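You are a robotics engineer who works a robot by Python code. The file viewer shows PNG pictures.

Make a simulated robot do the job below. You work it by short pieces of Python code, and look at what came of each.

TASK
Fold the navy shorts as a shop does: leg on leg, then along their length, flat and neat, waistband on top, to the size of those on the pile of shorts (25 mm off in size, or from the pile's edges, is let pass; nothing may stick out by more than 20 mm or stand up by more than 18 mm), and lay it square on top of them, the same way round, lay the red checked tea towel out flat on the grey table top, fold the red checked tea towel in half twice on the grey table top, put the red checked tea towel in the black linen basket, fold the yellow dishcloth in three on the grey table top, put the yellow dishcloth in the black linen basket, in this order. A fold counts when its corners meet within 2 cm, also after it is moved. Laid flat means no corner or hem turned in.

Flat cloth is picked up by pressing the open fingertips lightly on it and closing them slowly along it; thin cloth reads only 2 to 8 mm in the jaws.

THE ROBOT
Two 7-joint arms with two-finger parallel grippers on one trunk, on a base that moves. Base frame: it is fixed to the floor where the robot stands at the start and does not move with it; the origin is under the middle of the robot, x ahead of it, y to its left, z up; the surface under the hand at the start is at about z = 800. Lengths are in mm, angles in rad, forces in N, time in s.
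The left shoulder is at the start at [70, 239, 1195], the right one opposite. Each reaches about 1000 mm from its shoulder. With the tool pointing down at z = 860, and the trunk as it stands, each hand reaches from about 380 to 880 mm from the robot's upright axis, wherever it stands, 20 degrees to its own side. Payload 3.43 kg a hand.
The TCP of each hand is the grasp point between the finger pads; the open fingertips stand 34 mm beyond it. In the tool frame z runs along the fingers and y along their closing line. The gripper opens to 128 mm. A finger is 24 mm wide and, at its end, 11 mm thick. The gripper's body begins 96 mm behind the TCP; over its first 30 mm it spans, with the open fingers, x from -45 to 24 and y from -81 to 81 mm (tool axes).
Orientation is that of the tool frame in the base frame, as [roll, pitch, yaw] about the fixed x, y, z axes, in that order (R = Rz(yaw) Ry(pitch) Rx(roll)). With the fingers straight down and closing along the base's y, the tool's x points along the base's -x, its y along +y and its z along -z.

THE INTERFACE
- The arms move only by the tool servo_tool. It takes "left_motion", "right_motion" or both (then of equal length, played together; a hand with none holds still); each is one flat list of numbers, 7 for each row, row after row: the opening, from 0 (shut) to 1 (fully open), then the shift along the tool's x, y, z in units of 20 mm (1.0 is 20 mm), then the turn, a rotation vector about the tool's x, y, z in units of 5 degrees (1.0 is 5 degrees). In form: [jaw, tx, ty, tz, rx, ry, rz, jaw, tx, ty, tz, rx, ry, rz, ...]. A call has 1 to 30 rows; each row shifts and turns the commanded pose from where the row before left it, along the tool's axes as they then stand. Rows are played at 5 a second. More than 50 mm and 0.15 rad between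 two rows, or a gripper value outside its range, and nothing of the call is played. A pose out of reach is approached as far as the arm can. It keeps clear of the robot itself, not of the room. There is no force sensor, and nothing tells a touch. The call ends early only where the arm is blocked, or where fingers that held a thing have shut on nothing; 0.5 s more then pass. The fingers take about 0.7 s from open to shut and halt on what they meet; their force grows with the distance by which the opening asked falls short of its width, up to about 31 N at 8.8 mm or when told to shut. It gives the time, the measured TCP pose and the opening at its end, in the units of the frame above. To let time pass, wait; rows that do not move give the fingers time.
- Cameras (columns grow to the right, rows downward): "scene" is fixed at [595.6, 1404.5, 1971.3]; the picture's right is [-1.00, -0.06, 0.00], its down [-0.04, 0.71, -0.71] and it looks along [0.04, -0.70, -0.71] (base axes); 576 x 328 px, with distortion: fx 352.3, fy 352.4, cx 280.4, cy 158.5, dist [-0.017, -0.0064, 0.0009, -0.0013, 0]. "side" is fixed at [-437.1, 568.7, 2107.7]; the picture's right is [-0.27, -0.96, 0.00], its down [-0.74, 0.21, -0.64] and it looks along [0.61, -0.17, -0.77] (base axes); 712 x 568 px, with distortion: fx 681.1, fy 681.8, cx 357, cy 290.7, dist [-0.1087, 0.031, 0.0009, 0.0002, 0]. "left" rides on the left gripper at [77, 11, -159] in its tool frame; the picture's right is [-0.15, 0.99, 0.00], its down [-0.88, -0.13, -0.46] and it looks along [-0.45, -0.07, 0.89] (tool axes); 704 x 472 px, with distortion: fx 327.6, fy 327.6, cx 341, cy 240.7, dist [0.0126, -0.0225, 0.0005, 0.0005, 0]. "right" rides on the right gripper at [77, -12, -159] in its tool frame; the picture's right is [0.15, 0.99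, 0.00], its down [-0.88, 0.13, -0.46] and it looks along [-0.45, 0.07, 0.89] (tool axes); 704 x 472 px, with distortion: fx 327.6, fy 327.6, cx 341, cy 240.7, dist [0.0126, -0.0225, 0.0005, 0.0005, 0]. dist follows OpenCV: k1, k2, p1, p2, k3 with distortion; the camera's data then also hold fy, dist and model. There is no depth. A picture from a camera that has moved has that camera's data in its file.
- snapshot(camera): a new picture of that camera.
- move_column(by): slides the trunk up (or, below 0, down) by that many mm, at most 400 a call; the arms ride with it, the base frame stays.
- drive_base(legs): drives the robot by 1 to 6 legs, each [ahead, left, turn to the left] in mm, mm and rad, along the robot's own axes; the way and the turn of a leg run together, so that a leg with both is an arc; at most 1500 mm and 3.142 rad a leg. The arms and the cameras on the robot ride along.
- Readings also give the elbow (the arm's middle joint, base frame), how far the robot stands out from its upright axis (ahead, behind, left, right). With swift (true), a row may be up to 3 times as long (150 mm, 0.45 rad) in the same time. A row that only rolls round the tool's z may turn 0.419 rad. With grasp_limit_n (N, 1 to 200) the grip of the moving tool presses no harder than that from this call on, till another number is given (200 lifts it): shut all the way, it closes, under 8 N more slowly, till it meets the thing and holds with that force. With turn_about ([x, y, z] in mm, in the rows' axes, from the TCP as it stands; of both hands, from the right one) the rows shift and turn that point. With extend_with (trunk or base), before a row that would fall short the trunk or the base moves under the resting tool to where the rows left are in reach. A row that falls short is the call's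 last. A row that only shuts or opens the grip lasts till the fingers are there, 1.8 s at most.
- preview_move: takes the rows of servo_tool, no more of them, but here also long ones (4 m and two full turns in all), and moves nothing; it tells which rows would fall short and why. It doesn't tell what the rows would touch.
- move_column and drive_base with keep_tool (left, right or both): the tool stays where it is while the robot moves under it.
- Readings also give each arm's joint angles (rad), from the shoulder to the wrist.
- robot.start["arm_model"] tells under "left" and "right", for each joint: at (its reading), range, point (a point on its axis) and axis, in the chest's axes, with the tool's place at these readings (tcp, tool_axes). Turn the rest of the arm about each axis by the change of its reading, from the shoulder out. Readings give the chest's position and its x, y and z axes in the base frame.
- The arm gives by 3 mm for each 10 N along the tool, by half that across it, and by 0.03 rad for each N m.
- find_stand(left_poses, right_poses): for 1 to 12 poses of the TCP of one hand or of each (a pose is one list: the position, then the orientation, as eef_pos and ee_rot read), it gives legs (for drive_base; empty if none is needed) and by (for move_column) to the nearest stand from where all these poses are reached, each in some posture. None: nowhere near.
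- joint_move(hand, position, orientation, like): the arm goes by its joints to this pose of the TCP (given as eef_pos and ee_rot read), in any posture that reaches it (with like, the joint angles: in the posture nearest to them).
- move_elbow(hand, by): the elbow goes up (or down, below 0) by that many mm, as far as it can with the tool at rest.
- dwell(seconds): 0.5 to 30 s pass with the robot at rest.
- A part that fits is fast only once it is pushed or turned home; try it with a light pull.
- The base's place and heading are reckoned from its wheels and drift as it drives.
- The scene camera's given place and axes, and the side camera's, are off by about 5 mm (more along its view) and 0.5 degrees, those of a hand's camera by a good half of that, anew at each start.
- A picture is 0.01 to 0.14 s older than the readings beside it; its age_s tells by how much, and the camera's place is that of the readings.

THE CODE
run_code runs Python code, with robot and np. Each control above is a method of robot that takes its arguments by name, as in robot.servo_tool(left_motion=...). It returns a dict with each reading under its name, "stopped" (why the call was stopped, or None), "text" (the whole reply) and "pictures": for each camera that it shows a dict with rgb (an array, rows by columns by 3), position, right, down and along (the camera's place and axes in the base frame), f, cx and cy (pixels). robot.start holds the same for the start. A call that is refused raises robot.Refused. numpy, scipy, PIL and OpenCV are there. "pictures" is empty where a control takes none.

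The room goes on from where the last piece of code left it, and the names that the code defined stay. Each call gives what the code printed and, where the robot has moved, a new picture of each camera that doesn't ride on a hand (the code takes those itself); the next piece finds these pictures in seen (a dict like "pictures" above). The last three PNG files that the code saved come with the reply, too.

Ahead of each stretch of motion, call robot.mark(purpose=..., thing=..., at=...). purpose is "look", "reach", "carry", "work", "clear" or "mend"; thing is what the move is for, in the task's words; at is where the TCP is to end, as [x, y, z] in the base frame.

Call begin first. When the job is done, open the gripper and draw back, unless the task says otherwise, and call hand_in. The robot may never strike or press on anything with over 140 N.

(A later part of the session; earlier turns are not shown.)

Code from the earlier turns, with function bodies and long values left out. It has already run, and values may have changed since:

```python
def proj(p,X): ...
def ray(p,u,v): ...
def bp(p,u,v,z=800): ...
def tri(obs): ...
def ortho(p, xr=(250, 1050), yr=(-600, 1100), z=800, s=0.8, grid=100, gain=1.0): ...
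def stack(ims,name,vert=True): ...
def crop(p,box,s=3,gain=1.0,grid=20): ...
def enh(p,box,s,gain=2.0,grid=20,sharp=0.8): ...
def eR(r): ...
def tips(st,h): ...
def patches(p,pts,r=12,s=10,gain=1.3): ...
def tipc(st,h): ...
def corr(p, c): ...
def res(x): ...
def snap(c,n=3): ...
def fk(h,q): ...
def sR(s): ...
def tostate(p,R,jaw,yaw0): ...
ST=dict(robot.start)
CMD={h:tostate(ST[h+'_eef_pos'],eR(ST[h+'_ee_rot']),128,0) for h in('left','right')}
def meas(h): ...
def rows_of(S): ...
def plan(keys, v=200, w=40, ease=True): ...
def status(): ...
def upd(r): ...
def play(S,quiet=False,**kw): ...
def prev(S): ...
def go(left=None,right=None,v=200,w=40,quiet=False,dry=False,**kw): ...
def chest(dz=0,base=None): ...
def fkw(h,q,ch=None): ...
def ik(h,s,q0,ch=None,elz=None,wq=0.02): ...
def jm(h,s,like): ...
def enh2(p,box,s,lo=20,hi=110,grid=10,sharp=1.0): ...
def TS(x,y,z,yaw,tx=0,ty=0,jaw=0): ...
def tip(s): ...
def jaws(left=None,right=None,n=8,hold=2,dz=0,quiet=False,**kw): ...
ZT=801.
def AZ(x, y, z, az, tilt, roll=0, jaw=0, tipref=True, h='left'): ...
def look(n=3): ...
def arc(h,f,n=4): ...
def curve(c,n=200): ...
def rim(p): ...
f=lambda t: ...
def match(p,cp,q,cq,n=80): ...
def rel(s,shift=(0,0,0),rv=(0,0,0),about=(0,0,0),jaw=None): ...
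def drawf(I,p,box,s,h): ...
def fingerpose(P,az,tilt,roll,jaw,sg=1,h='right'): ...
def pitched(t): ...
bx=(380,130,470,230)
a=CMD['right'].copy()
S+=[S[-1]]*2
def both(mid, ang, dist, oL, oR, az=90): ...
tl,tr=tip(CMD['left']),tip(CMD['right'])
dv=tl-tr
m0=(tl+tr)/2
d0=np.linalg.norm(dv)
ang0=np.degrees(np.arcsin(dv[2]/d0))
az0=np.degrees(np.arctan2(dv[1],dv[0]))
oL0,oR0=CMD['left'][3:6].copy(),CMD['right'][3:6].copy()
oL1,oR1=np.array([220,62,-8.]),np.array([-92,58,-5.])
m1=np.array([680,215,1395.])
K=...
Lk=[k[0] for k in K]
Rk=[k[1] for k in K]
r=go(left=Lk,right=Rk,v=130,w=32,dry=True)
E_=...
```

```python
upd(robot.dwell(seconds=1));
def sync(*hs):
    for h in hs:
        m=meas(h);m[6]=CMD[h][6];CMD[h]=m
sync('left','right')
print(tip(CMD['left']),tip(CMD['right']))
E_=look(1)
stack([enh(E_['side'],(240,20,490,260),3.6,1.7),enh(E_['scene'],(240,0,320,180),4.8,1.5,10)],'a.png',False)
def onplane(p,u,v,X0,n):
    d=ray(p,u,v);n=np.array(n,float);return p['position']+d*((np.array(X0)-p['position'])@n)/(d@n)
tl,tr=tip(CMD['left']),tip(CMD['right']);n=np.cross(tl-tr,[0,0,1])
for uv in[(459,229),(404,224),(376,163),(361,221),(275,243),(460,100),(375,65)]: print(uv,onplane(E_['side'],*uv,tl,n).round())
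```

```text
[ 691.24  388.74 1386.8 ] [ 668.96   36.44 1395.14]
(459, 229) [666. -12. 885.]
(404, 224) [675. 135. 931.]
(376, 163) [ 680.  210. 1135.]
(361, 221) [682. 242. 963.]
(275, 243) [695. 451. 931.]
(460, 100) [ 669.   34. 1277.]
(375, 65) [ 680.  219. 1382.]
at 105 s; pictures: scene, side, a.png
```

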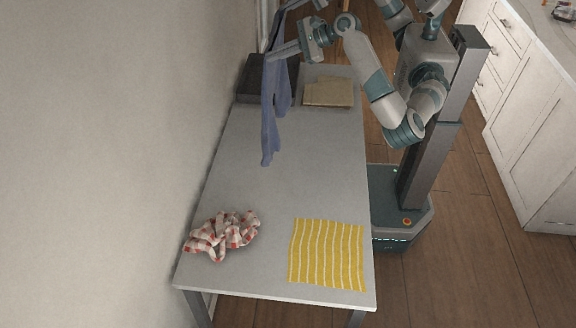

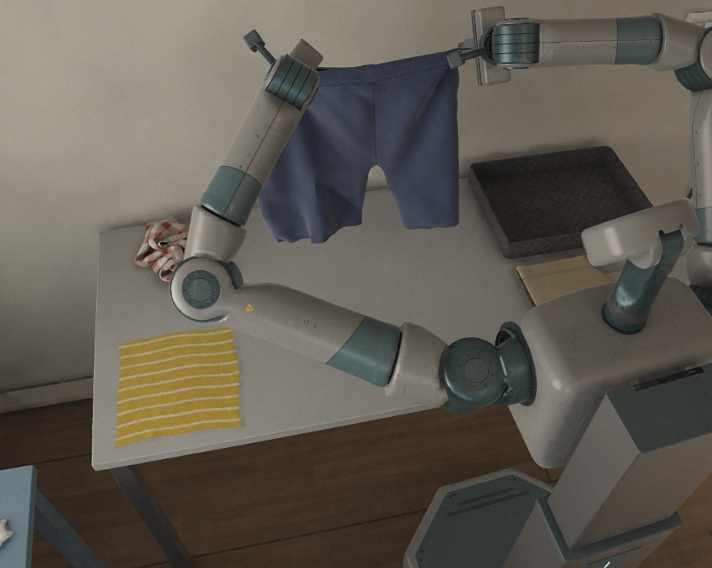

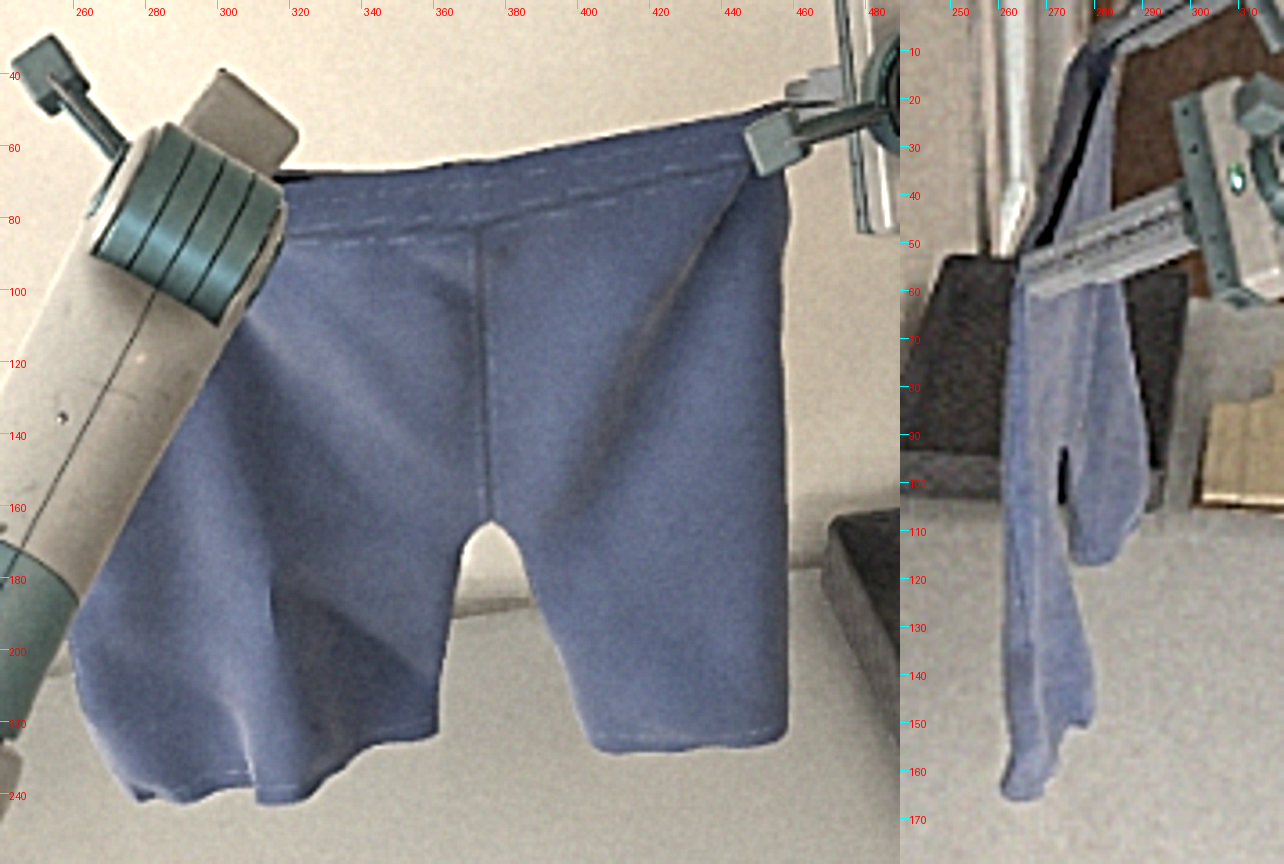

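```python
def pair(x,y,z,dist,oL,oR,az=86.5,jaw=0):
    l,r=both(np.array([x,y,z],float),0,dist,oL,oR,az);l[6]=r[6]=jaw;return l,r
K=[pair(740,215,1350,356,[235,55,-8],[-95,42,-10]),pair(785,215,1300,356,[245,48,-8],[-98,30,-14])]
r=go(left=[k[0] for k in K],right=[k[1] for k in K],v=110,w=25,dry=True)
```

```text
preview 8 rows: every row is in reach
at 107 s; pictures: scene, side
```

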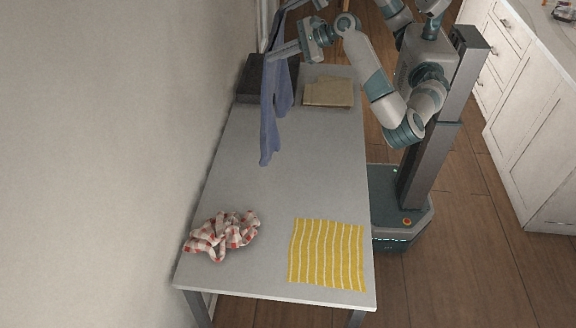

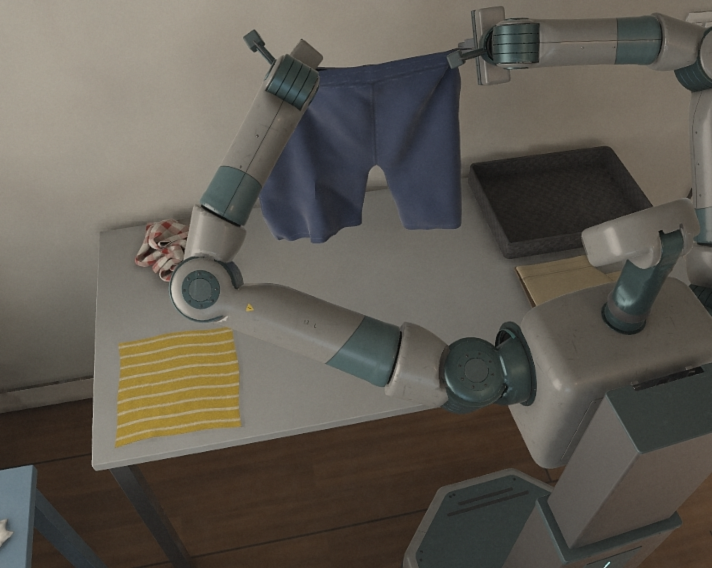

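```python
robot.mark(purpose='work',thing='navy shorts',at=K[-1][1][:3].round().tolist())
go(left=[k[0] for k in K],right=[k[1] for k in K],v=90,w=20)
E_=look(1)
stack([enh(E_['side'],(240,20,490,260),3.6,1.7),enh(E_['scene'],(220,0,320,180),4.8,1.5,10)],'a.png',False)
stack([enh(E_['right'],(0,0,704,340),1.6,1.8,50),enh(E_['left'],(0,0,704,340),1.6,1.8,50)],'b.png')
```

```text
left meas [ 770.9  398.2 1322.1  245.2   48.2   -8.     2.9] err [ 0.2  1.3 -0.4  0.2  0.2 -0. ] q [ 1.88  0.91 -1.24  1.44 -1.77  1.36  1.68] elb [342.0, 558.0, 1292.0]
right meas [ 756.6   45.3 1329.5  -98.1   30.2  -13.9    2.2] err [-0.7  0.1  1.  -0.1  0.2  0.1] q [ 2.18 -0.14 -1.77  0.76 -1.52  1.66 -0.6 ] elb [417.0, -146.0, 1431.0]
t 109.6 chest [5.6, 2.6, 1195.3] base [-0.5, 3.1, -0.002]
at 110 s; pictures: scene, side, a.png, b.png
```

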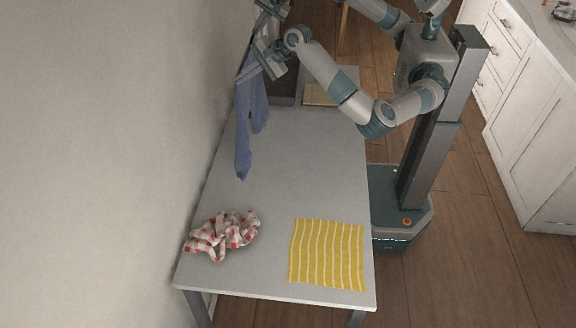

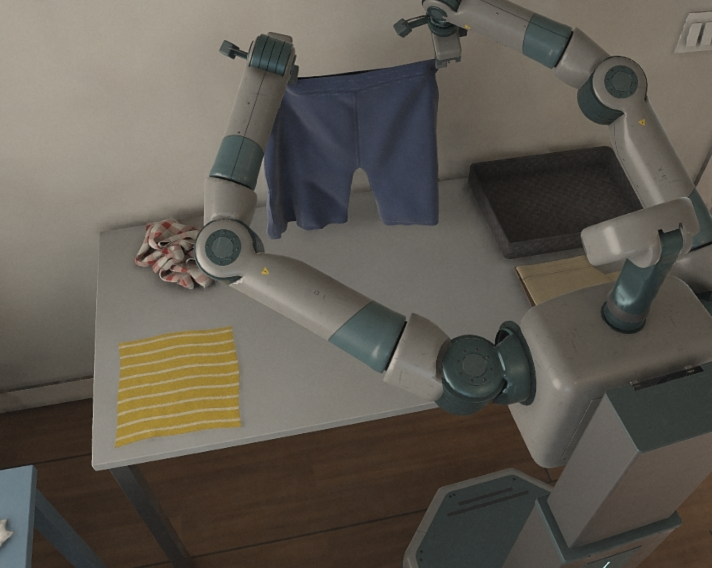

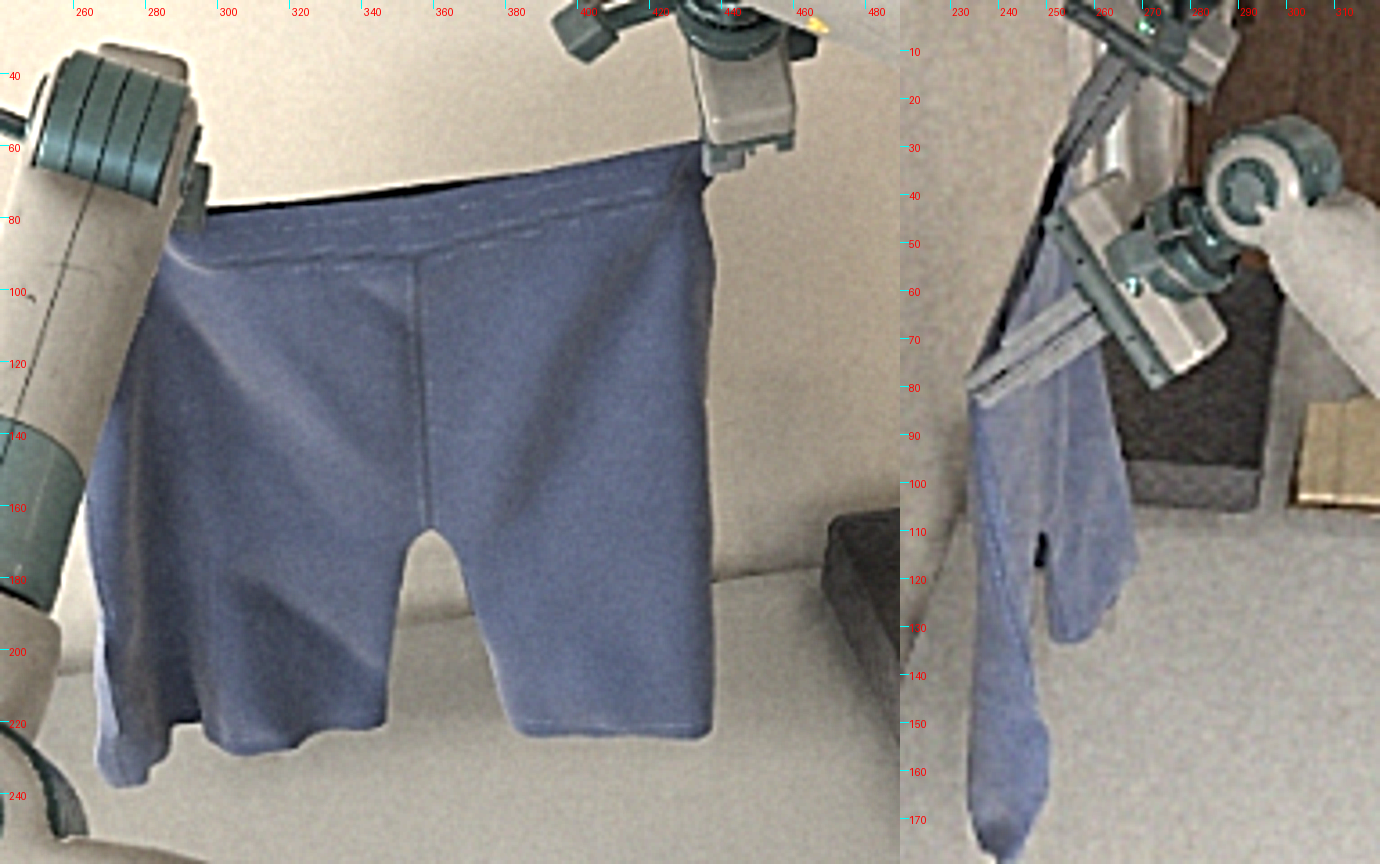

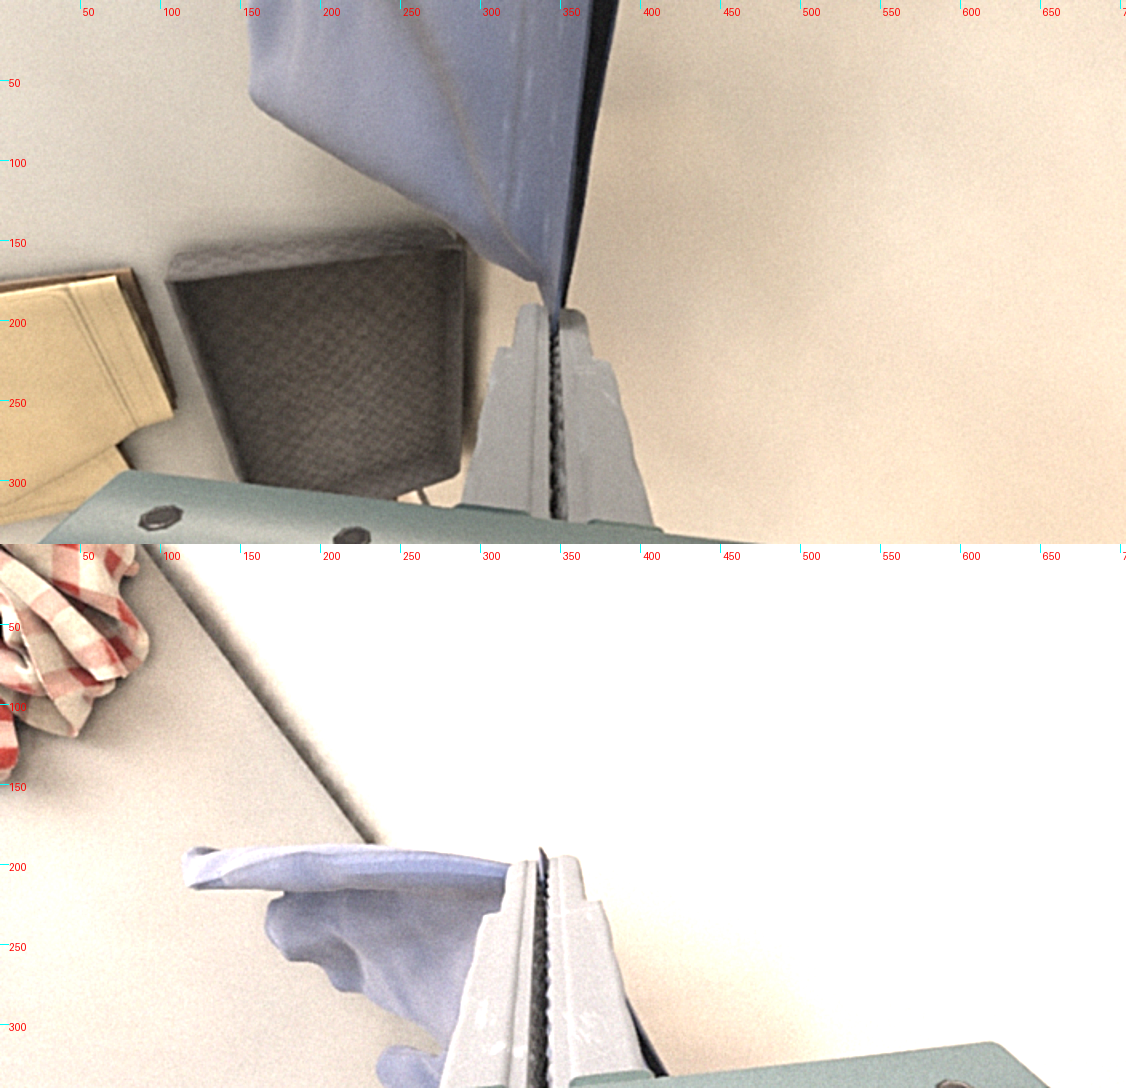

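```python
K=[pair(785,215,1300,356,[205,52,-4],[-45,26,-14])]
r=go(left=[k[0] for k in K],right=[k[1] for k in K],v=110,w=30,dry=True)
if 'every row' in r['text']:
    go(left=[k[0] for k in K],right=[k[1] for k in K],v=90,w=30)
    upd(robot.dwell(seconds=1))
    E_=look(1)
    stack([enh(E_['side'],(240,20,490,260),3.6,1.7),enh(E_['scene'],(220,0,320,180),4.8,1.5,10)],'a.png',False)
    stack([enh(E_['right'],(0,0,704,340),1.3,1.6,50),enh(E_['left'],(0,0,704,340),1.3,1.4,50)],'b.png')
```

```text
preview 10 rows: every row is in reach
left meas [ 769.6  394.5 1320.5  205.4   52.2   -4.2    2.9] err [ 0.5 -0.2 -0.4  0.4  0.2 -0.2] q [ 1.9   0.93 -1.31  1.53 -1.85  1.31  1.06] elb [333.0, 564.0, 1295.0]
right meas [ 760.    47.3 1330.1  -45.4   26.2  -14.     2.2] err [ 0.6  2.   0.5 -0.4  0.2  0. ] q [ 2.15 -0.23 -1.75  0.55 -1.5   1.72 -1.65] elb [416.0, -112.0, 1416.0]
t 114.1 chest [5.5, 2.8, 1194.7] base [-0.5, 3.1, -0.002]
at 115 s; pictures: scene, side, a.png, b.png
```

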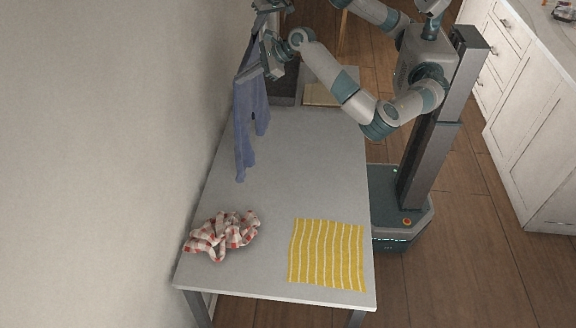

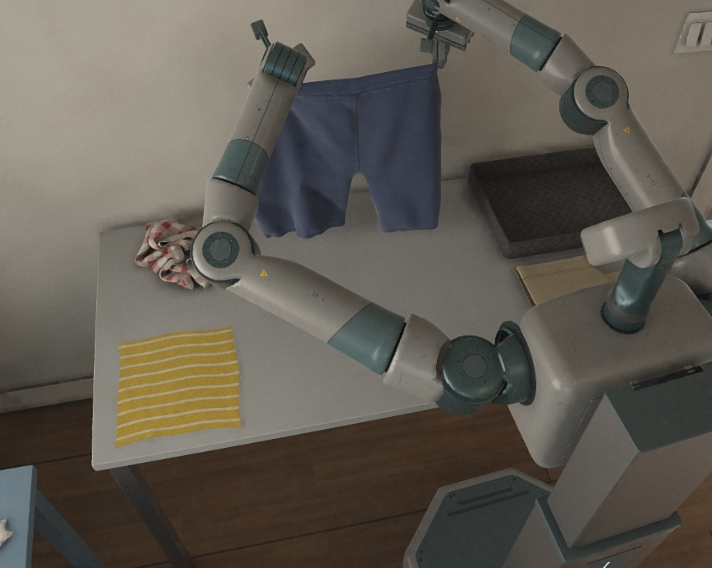

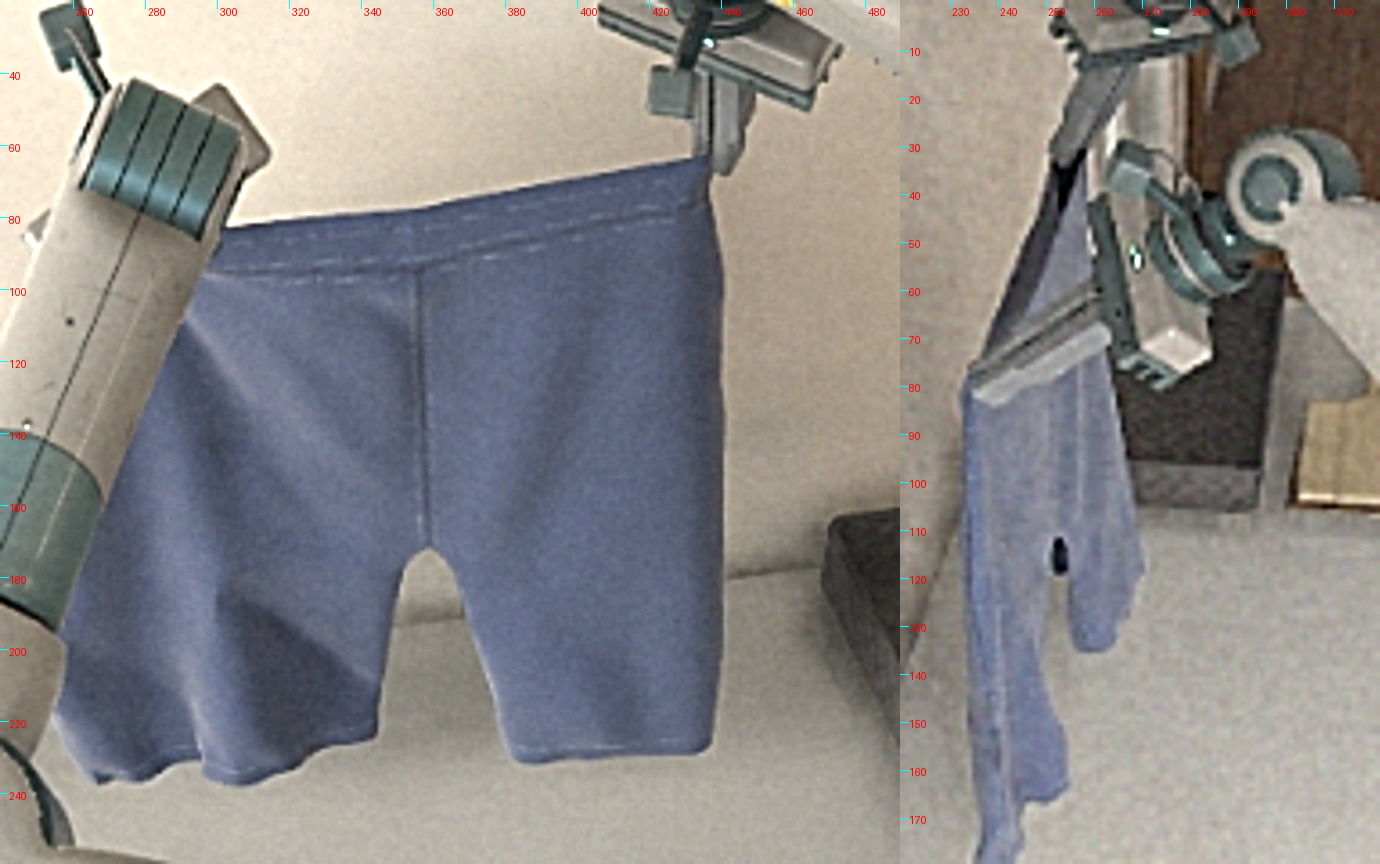

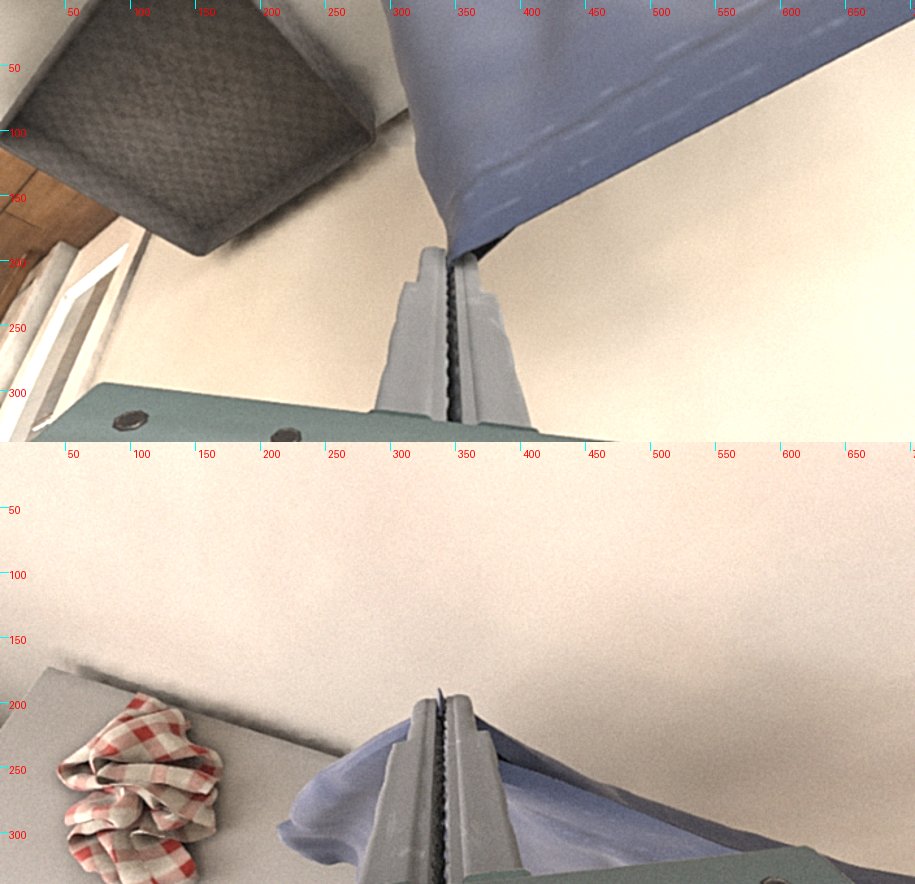

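```python
E_=look(3)
stack([enh2(E_['side'],(370,150,455,245),9,25,130,10,.6),enh2(E_['scene'],(228,85,280,185),9,40,150,10,.6)],'a.png',False)
for uv in[(382,230),(400,230),(420,228),(437,226),(440,205),(440,150)]:
    d_=ray(E_['side'],*uv);print(uv,[( (E_['side']['position']+d_*t).round().tolist(),proj(E_['scene'],E_['side']['position']+d_*t).round().tolist()) for t in(( np.array([700,740,780,820])-E_['side']['position'][0])/d_[0])])
```

```text
(382, 230) [([700.0, 182.0, 899.0], [271.0, 130.0]), ([740.0, 168.0, 856.0], [262.0, 135.0]), ([780.0, 155.0, 813.0], [255.0, 139.0]), ([820.0, 141.0, 771.0], [247.0, 143.0])]
(400, 230) [([700.0, 134.0, 886.0], [271.0, 126.0]), ([740.0, 119.0, 843.0], [263.0, 130.0]), ([780.0, 104.0, 800.0], [256.0, 134.0]), ([820.0, 88.0, 757.0], [249.0, 138.0])]
(420, 228) [([700.0, 81.0, 879.0], [272.0, 120.0]), ([740.0, 63.0, 836.0], [265.0, 124.0]), ([780.0, 46.0, 793.0], [257.0, 128.0]), ([820.0, 29.0, 749.0], [250.0, 132.0])]
(437, 226) [([700.0, 34.0, 874.0], [273.0, 114.0]), ([740.0, 15.0, 831.0], [265.0, 119.0]), ([780.0, -4.0, 787.0], [258.0, 122.0]), ([820.0, -22.0, 744.0], [251.0, 126.0])]
(440, 205) [([700.0, 34.0, 948.0], [273.0, 102.0]), ([740.0, 15.0, 907.0], [265.0, 106.0]), ([780.0, -4.0, 866.0], [258.0, 110.0]), ([820.0, -23.0, 825.0], [251.0, 114.0])]
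(440, 150) [([700.0, 52.0, 1124.0], [272.0, 72.0]), ([740.0, 33.0, 1089.0], [264.0, 77.0]), ([780.0, 15.0, 1054.0], [256.0, 81.0]), ([820.0, -3.0, 1019.0], [248.0, 84.0])]
at 117 s; pictures: a.png
```

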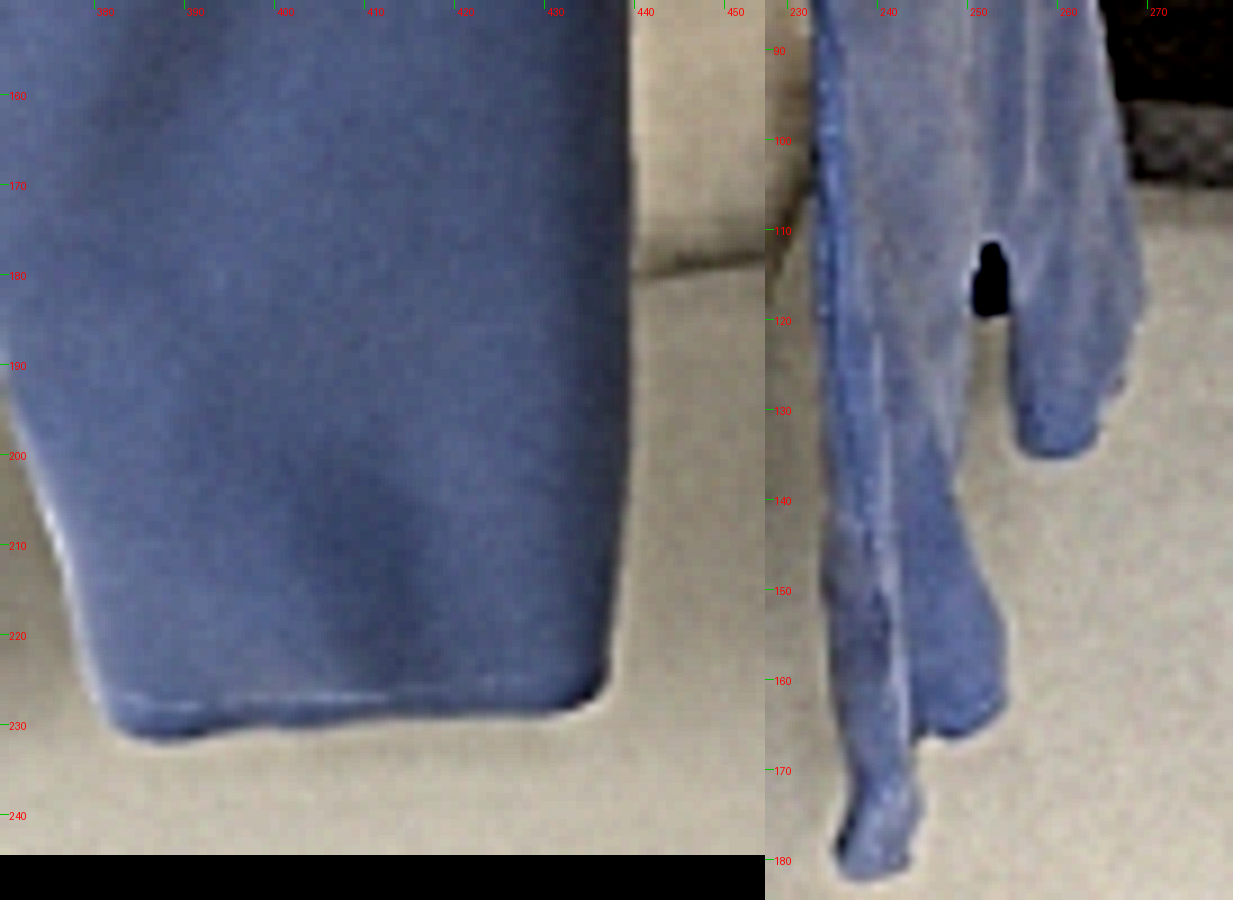

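```python
ux=np.array([np.cos(np.radians(-3.5)),np.sin(np.radians(-3.5))])
def lp(x,z,dist,oL,oR): return pair(x,215+(785-x)*0.061,z,dist,oL,oR)
K=[lp(788,1262,356,[205,52,-4],[-46,26,-14]),lp(735,1215,356,[203,50,-5],[-50,26,-12]),lp(600,1095,354,[192,46,-12],[-62,24,-6]),lp(460,958,352,[172,40,-24],[-78,18,2]),lp(365,868,352,[152,35,-34],[-88,13,6]),lp(318,822,352,[140,32,-38],[-92,10,8])]
K[-1][1][2]-=8
r=go(left=[k[0] for k in K],right=[k[1] for k in K],v=150,w=30,dry=True)
for h,i in(('left',0),('right',1)):
    q=np.array(ST[h+'_joint angles'])
    for k in K:
        q,e1,e2,el=ik(h,k[i],q);print(h,q.round(2),round(e1),el.round())
```

```text
preview 24 rows: every row is in reach
left [ 1.84  0.96 -1.33  1.58 -1.89  1.25  1.08] 0 [ 333.  572. 1274.]
left [ 1.79  1.09 -1.34  1.79 -1.88  1.25  1.13] 0 [ 292.  604. 1252.]
left [ 1.67  1.44 -1.42  2.19 -1.85  1.05  1.06] 0 [ 160.  660. 1208.]
left [ 1.51  1.8  -1.69  2.37 -1.74  0.61  0.45] 0 [   5.  664. 1195.]
left [ 1.71  2.   -2.15  2.29 -1.31  0.55 -0.54] 0 [ -79.  640. 1156.]
left [ 1.84  2.11 -2.34  2.21 -1.19  0.66 -1.  ] 0 [-116.  619. 1120.]
right [ 2.11 -0.18 -1.77  0.69 -1.52  1.67 -1.55] 0 [ 432. -131. 1403.]
right [ 2.12 -0.02 -1.75  1.14 -1.5   1.63 -1.17] 0 [ 440. -197. 1412.]
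right [ 2.06  0.12 -1.74  1.78 -1.53  1.5  -0.42] 0 [ 454. -256. 1391.]
right [ 1.84  0.11 -1.76  2.2  -1.74  1.41  0.34] 0 [ 487. -253. 1304.]
right [ 1.62  0.03 -1.83  2.37 -1.96  1.45  0.78] 0 [ 501. -219. 1205.]
right [ 1.47 -0.01 -1.92  2.4  -2.12  1.46  0.95] 0 [ 496. -203. 1140.]
at 117 s; pictures: scene, side
```

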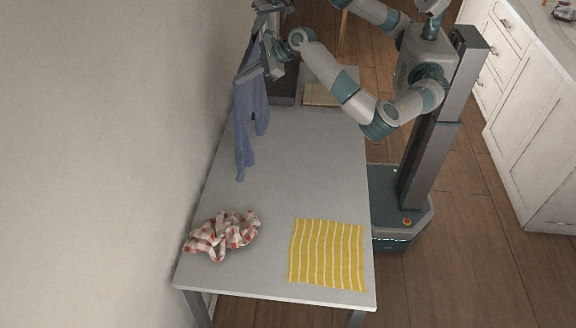

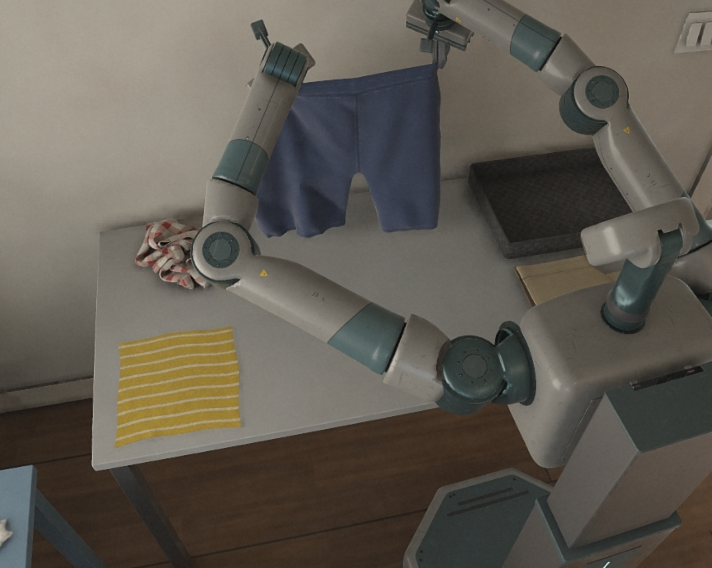

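```python
robot.mark(purpose='work',thing='navy shorts',at=K[-1][1][:3].round().tolist())
go(left=[k[0] for k in K[:3]],right=[k[1] for k in K[:3]],v=[110,150,170],w=30)
E_=look(2)
stack([enh(E_['side'],(220,120,490,330),3.2,1.7),enh(E_['scene'],(220,60,340,210),4.5,1.5,10)],'a.png',False)
```

```text
left meas [ 587.2  408.7 1117.2  192.5   46.3  -12.2    2.9] err [ 0.7 -0.6 -0.8  0.5  0.3 -0.2] q [ 1.62  1.44 -1.37  2.21 -1.86  1.05  1.08] elb [157.0, 660.0, 1207.0]
right meas [ 576.3   54.  1126.2  -62.2   24.3   -6.     2.2] err [ 0.9  0.9  0.3 -0.2  0.3  0. ] q [ 2.07  0.12 -1.75  1.79 -1.53  1.49 -0.41] elb [449.0, -257.0, 1397.0]
t 119.4 chest [4.4, 2.5, 1195.7] base [-0.5, 3.1, -0.002]
at 120 s; pictures: scene, side, a.png
```

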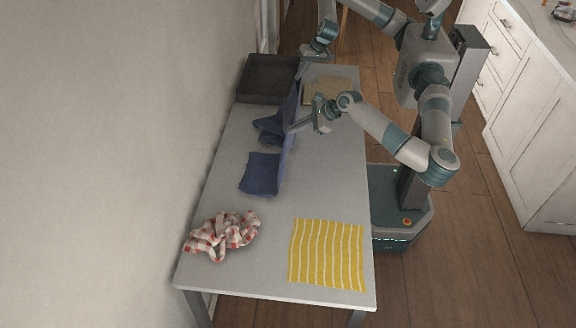

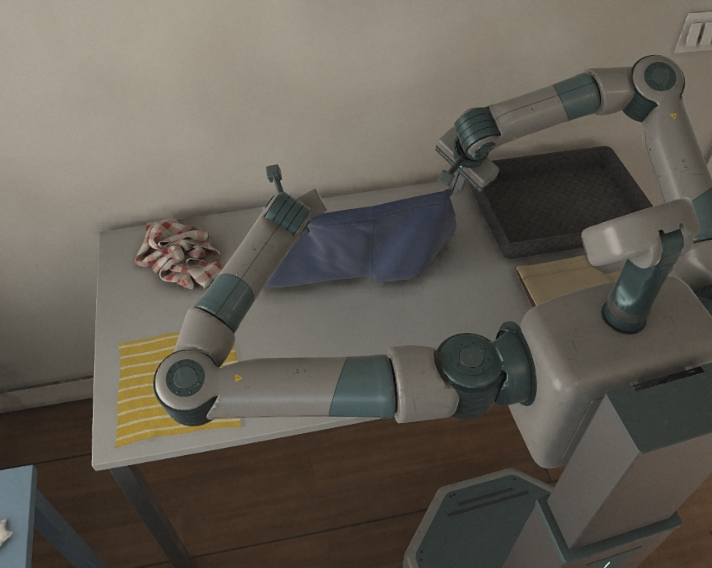

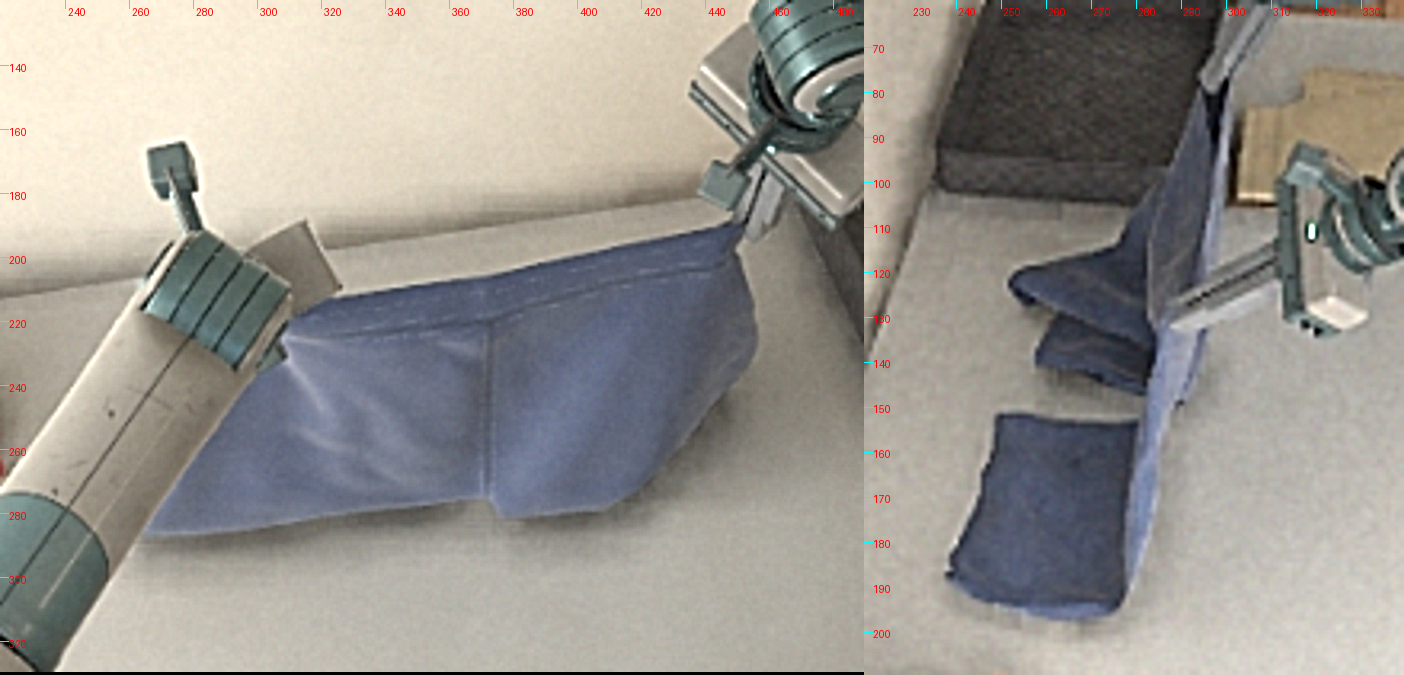

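```python
go(left=[k[0] for k in K[3:]],right=[k[1] for k in K[3:]],v=[170,150,100],w=30)
E_=look(2)
stack([ortho(E_['scene'],(230,950),(-150,650),ZT,1,100,1.5),ortho(E_['side'],(230,950),(-150,650),ZT,1,100,1.6)],'a.png',False)
stack([enh(E_['right'],(0,0,704,340),1.3,1.6,50),enh(E_['left'],(0,0,704,340),1.3,1.6,50)],'b.png')
```

```text
left meas [312.6 435.8 844.2 140.7  32.4 -38.3   2.9] err [ 0.6 -3.2  0.2  0.7  0.4 -0.3] q [ 1.61  2.02 -2.26  2.22 -1.02  0.49 -1.12] elb [-91.0, 637.0, 1169.0]
right meas [302.6  66.7 847.5 -92.   10.5   8.4   2.2] err [1.2 3.6 0.3 0.  0.5 0.4] q [ 1.56 -0.05 -1.99  2.4  -2.13  1.37  1.02] elb [496.0, -188.0, 1177.0]
t 124.2 chest [2.4, 2.8, 1195.2] base [-0.5, 3.1, -0.002]
at 124 s; pictures: scene, side, a.png, b.png
```

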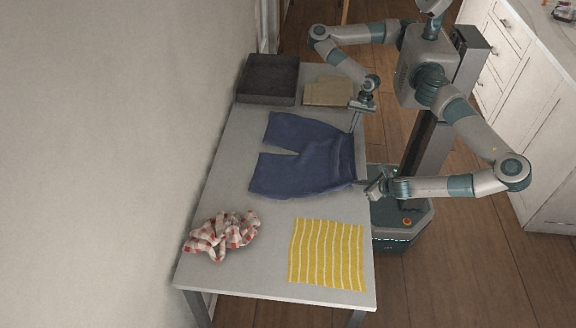

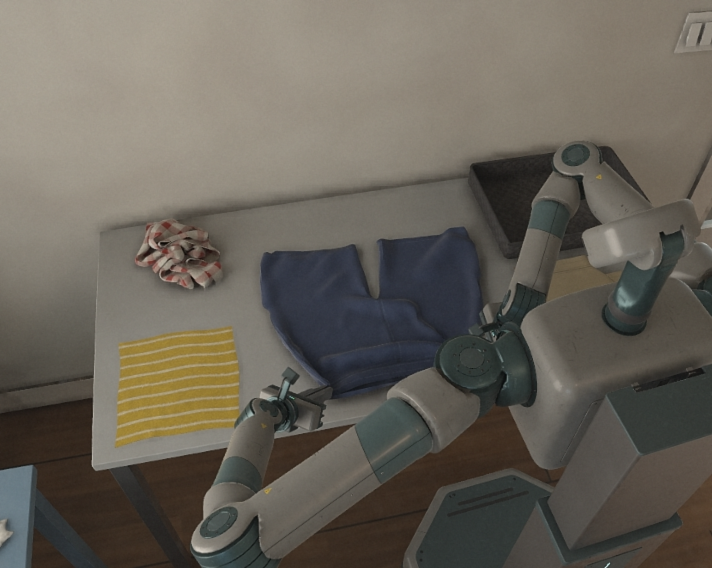

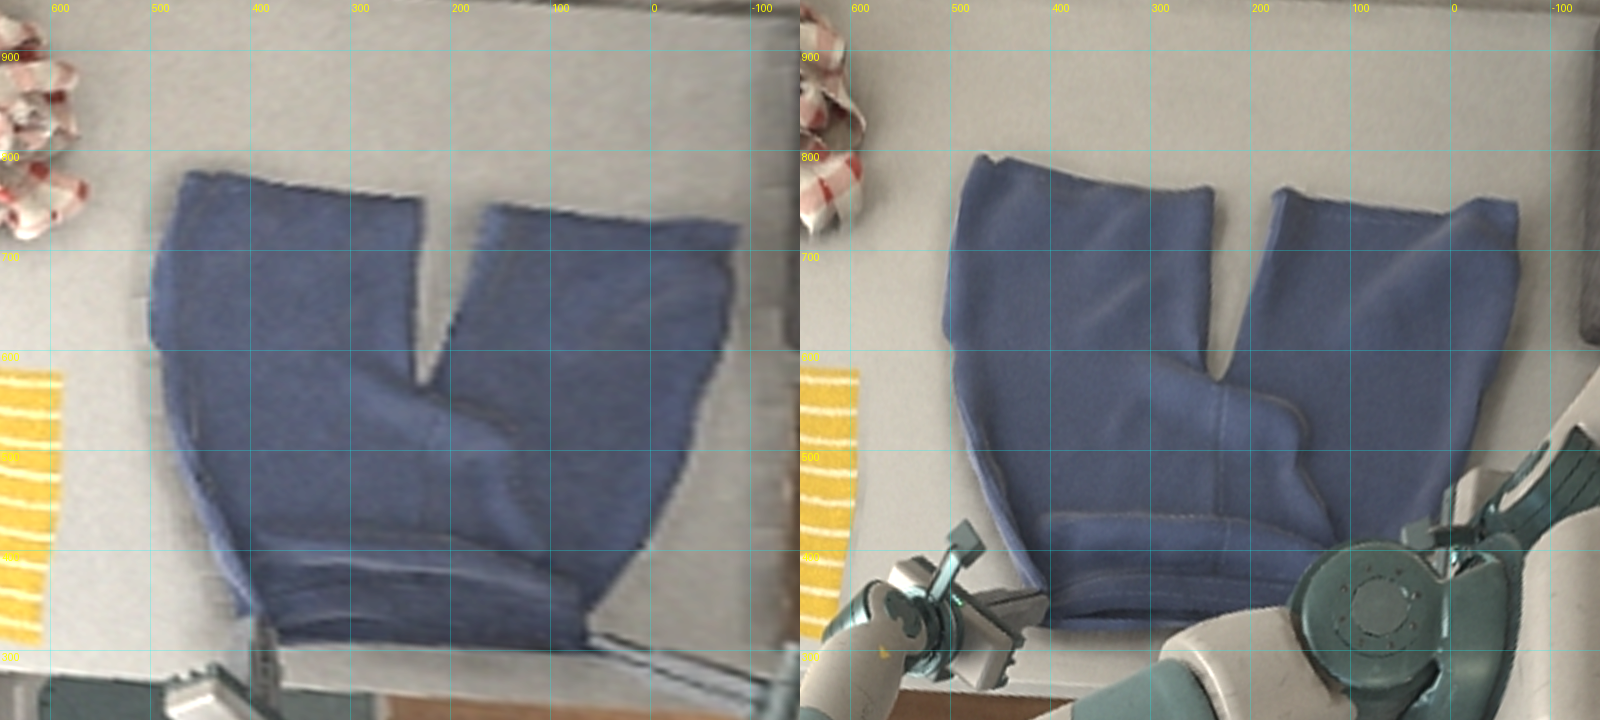

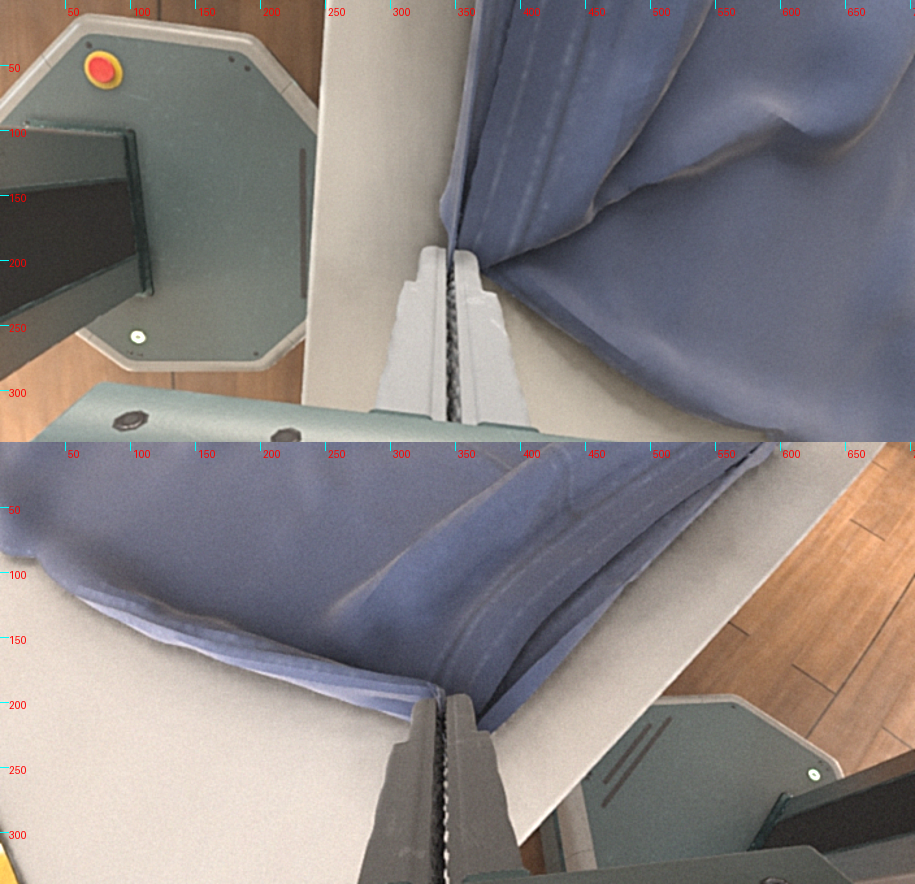

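```python
l,r_=CMD['left'].copy(),CMD['right'].copy()
def mod(s,d=(0,0,0),jaw=None,o=None):
    t=tip(s)+np.array(d,float);oo=s[3:6] if o is None else o
    return TS(*t,*oo,s[6] if jaw is None else jaw)
robot.mark(purpose='clear',thing='navy shorts',at=mod(r_,(0,0,110))[:3].round().tolist())
SL=[l,mod(l,(-5,0,-2),0),mod(l,(-7,0,-2),18),mod(l,(-7,0,-2),34),mod(l,(-8,1,0),40),mod(l,(-17,9,8),40),mod(l,(-28,20,28),40),mod(l,(-32,25,60),44),mod(l,(-30,28,90),50),mod(l,(-28,30,105),50)]
SR=[r_,mod(r_,(-4,3,-3),0),mod(r_,(-8,4,-4),8),mod(r_,(-13,4,-4),18),mod(r_,(-17,4,-3),24),mod(r_,(-26,4,3),24),mod(r_,(-32,4,22),24),mod(r_,(-30,6,55),30),mod(r_,(-20,10,90),40),mod(r_,(-12,14,110),50)]
r=prev({'left':np.array(SL),'right':np.array(SR)})
if 'every row' in r['text']:
    play({'left':np.array(SL),'right':np.array(SR)})
    E_=look(3)
    stack([ortho(E_['scene'],(230,950),(-150,650),ZT,1,100,1.5),ortho(E_['side'],(230,950),(-150,650),ZT,1,100,1.6)],'a.png',False)
    stack([enh(E_['right'],(0,0,704,340),1.6,1.6,50),enh(E_['left'],(0,0,704,340),1.6,1.6,50)],'b.png')
```

```text
preview 9 rows: every row is in reach
left meas [285.2 468.9 948.1 140.4  32.4 -37.8  50.4] err [ 1.2 -0.1 -0.9  0.4  0.4  0.2] q [ 1.52  2.2  -1.86  2.28 -0.94  0.79 -1.04] elb [-158.0, 603.0, 1197.0]
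right meas [289.6  78.1 956.5 -92.   10.    7.9  50. ] err [ 0.2  1.  -0.7 -0.  -0.  -0.1] q [ 1.74 -0.06 -1.71  2.45 -1.8   1.41  1.  ] elb [490.0, -180.0, 1261.0]
t 127.2 chest [2.0, 2.8, 1195.6] base [-0.5, 3.1, -0.002]
at 127 s; pictures: scene, side, a.png, b.png
```

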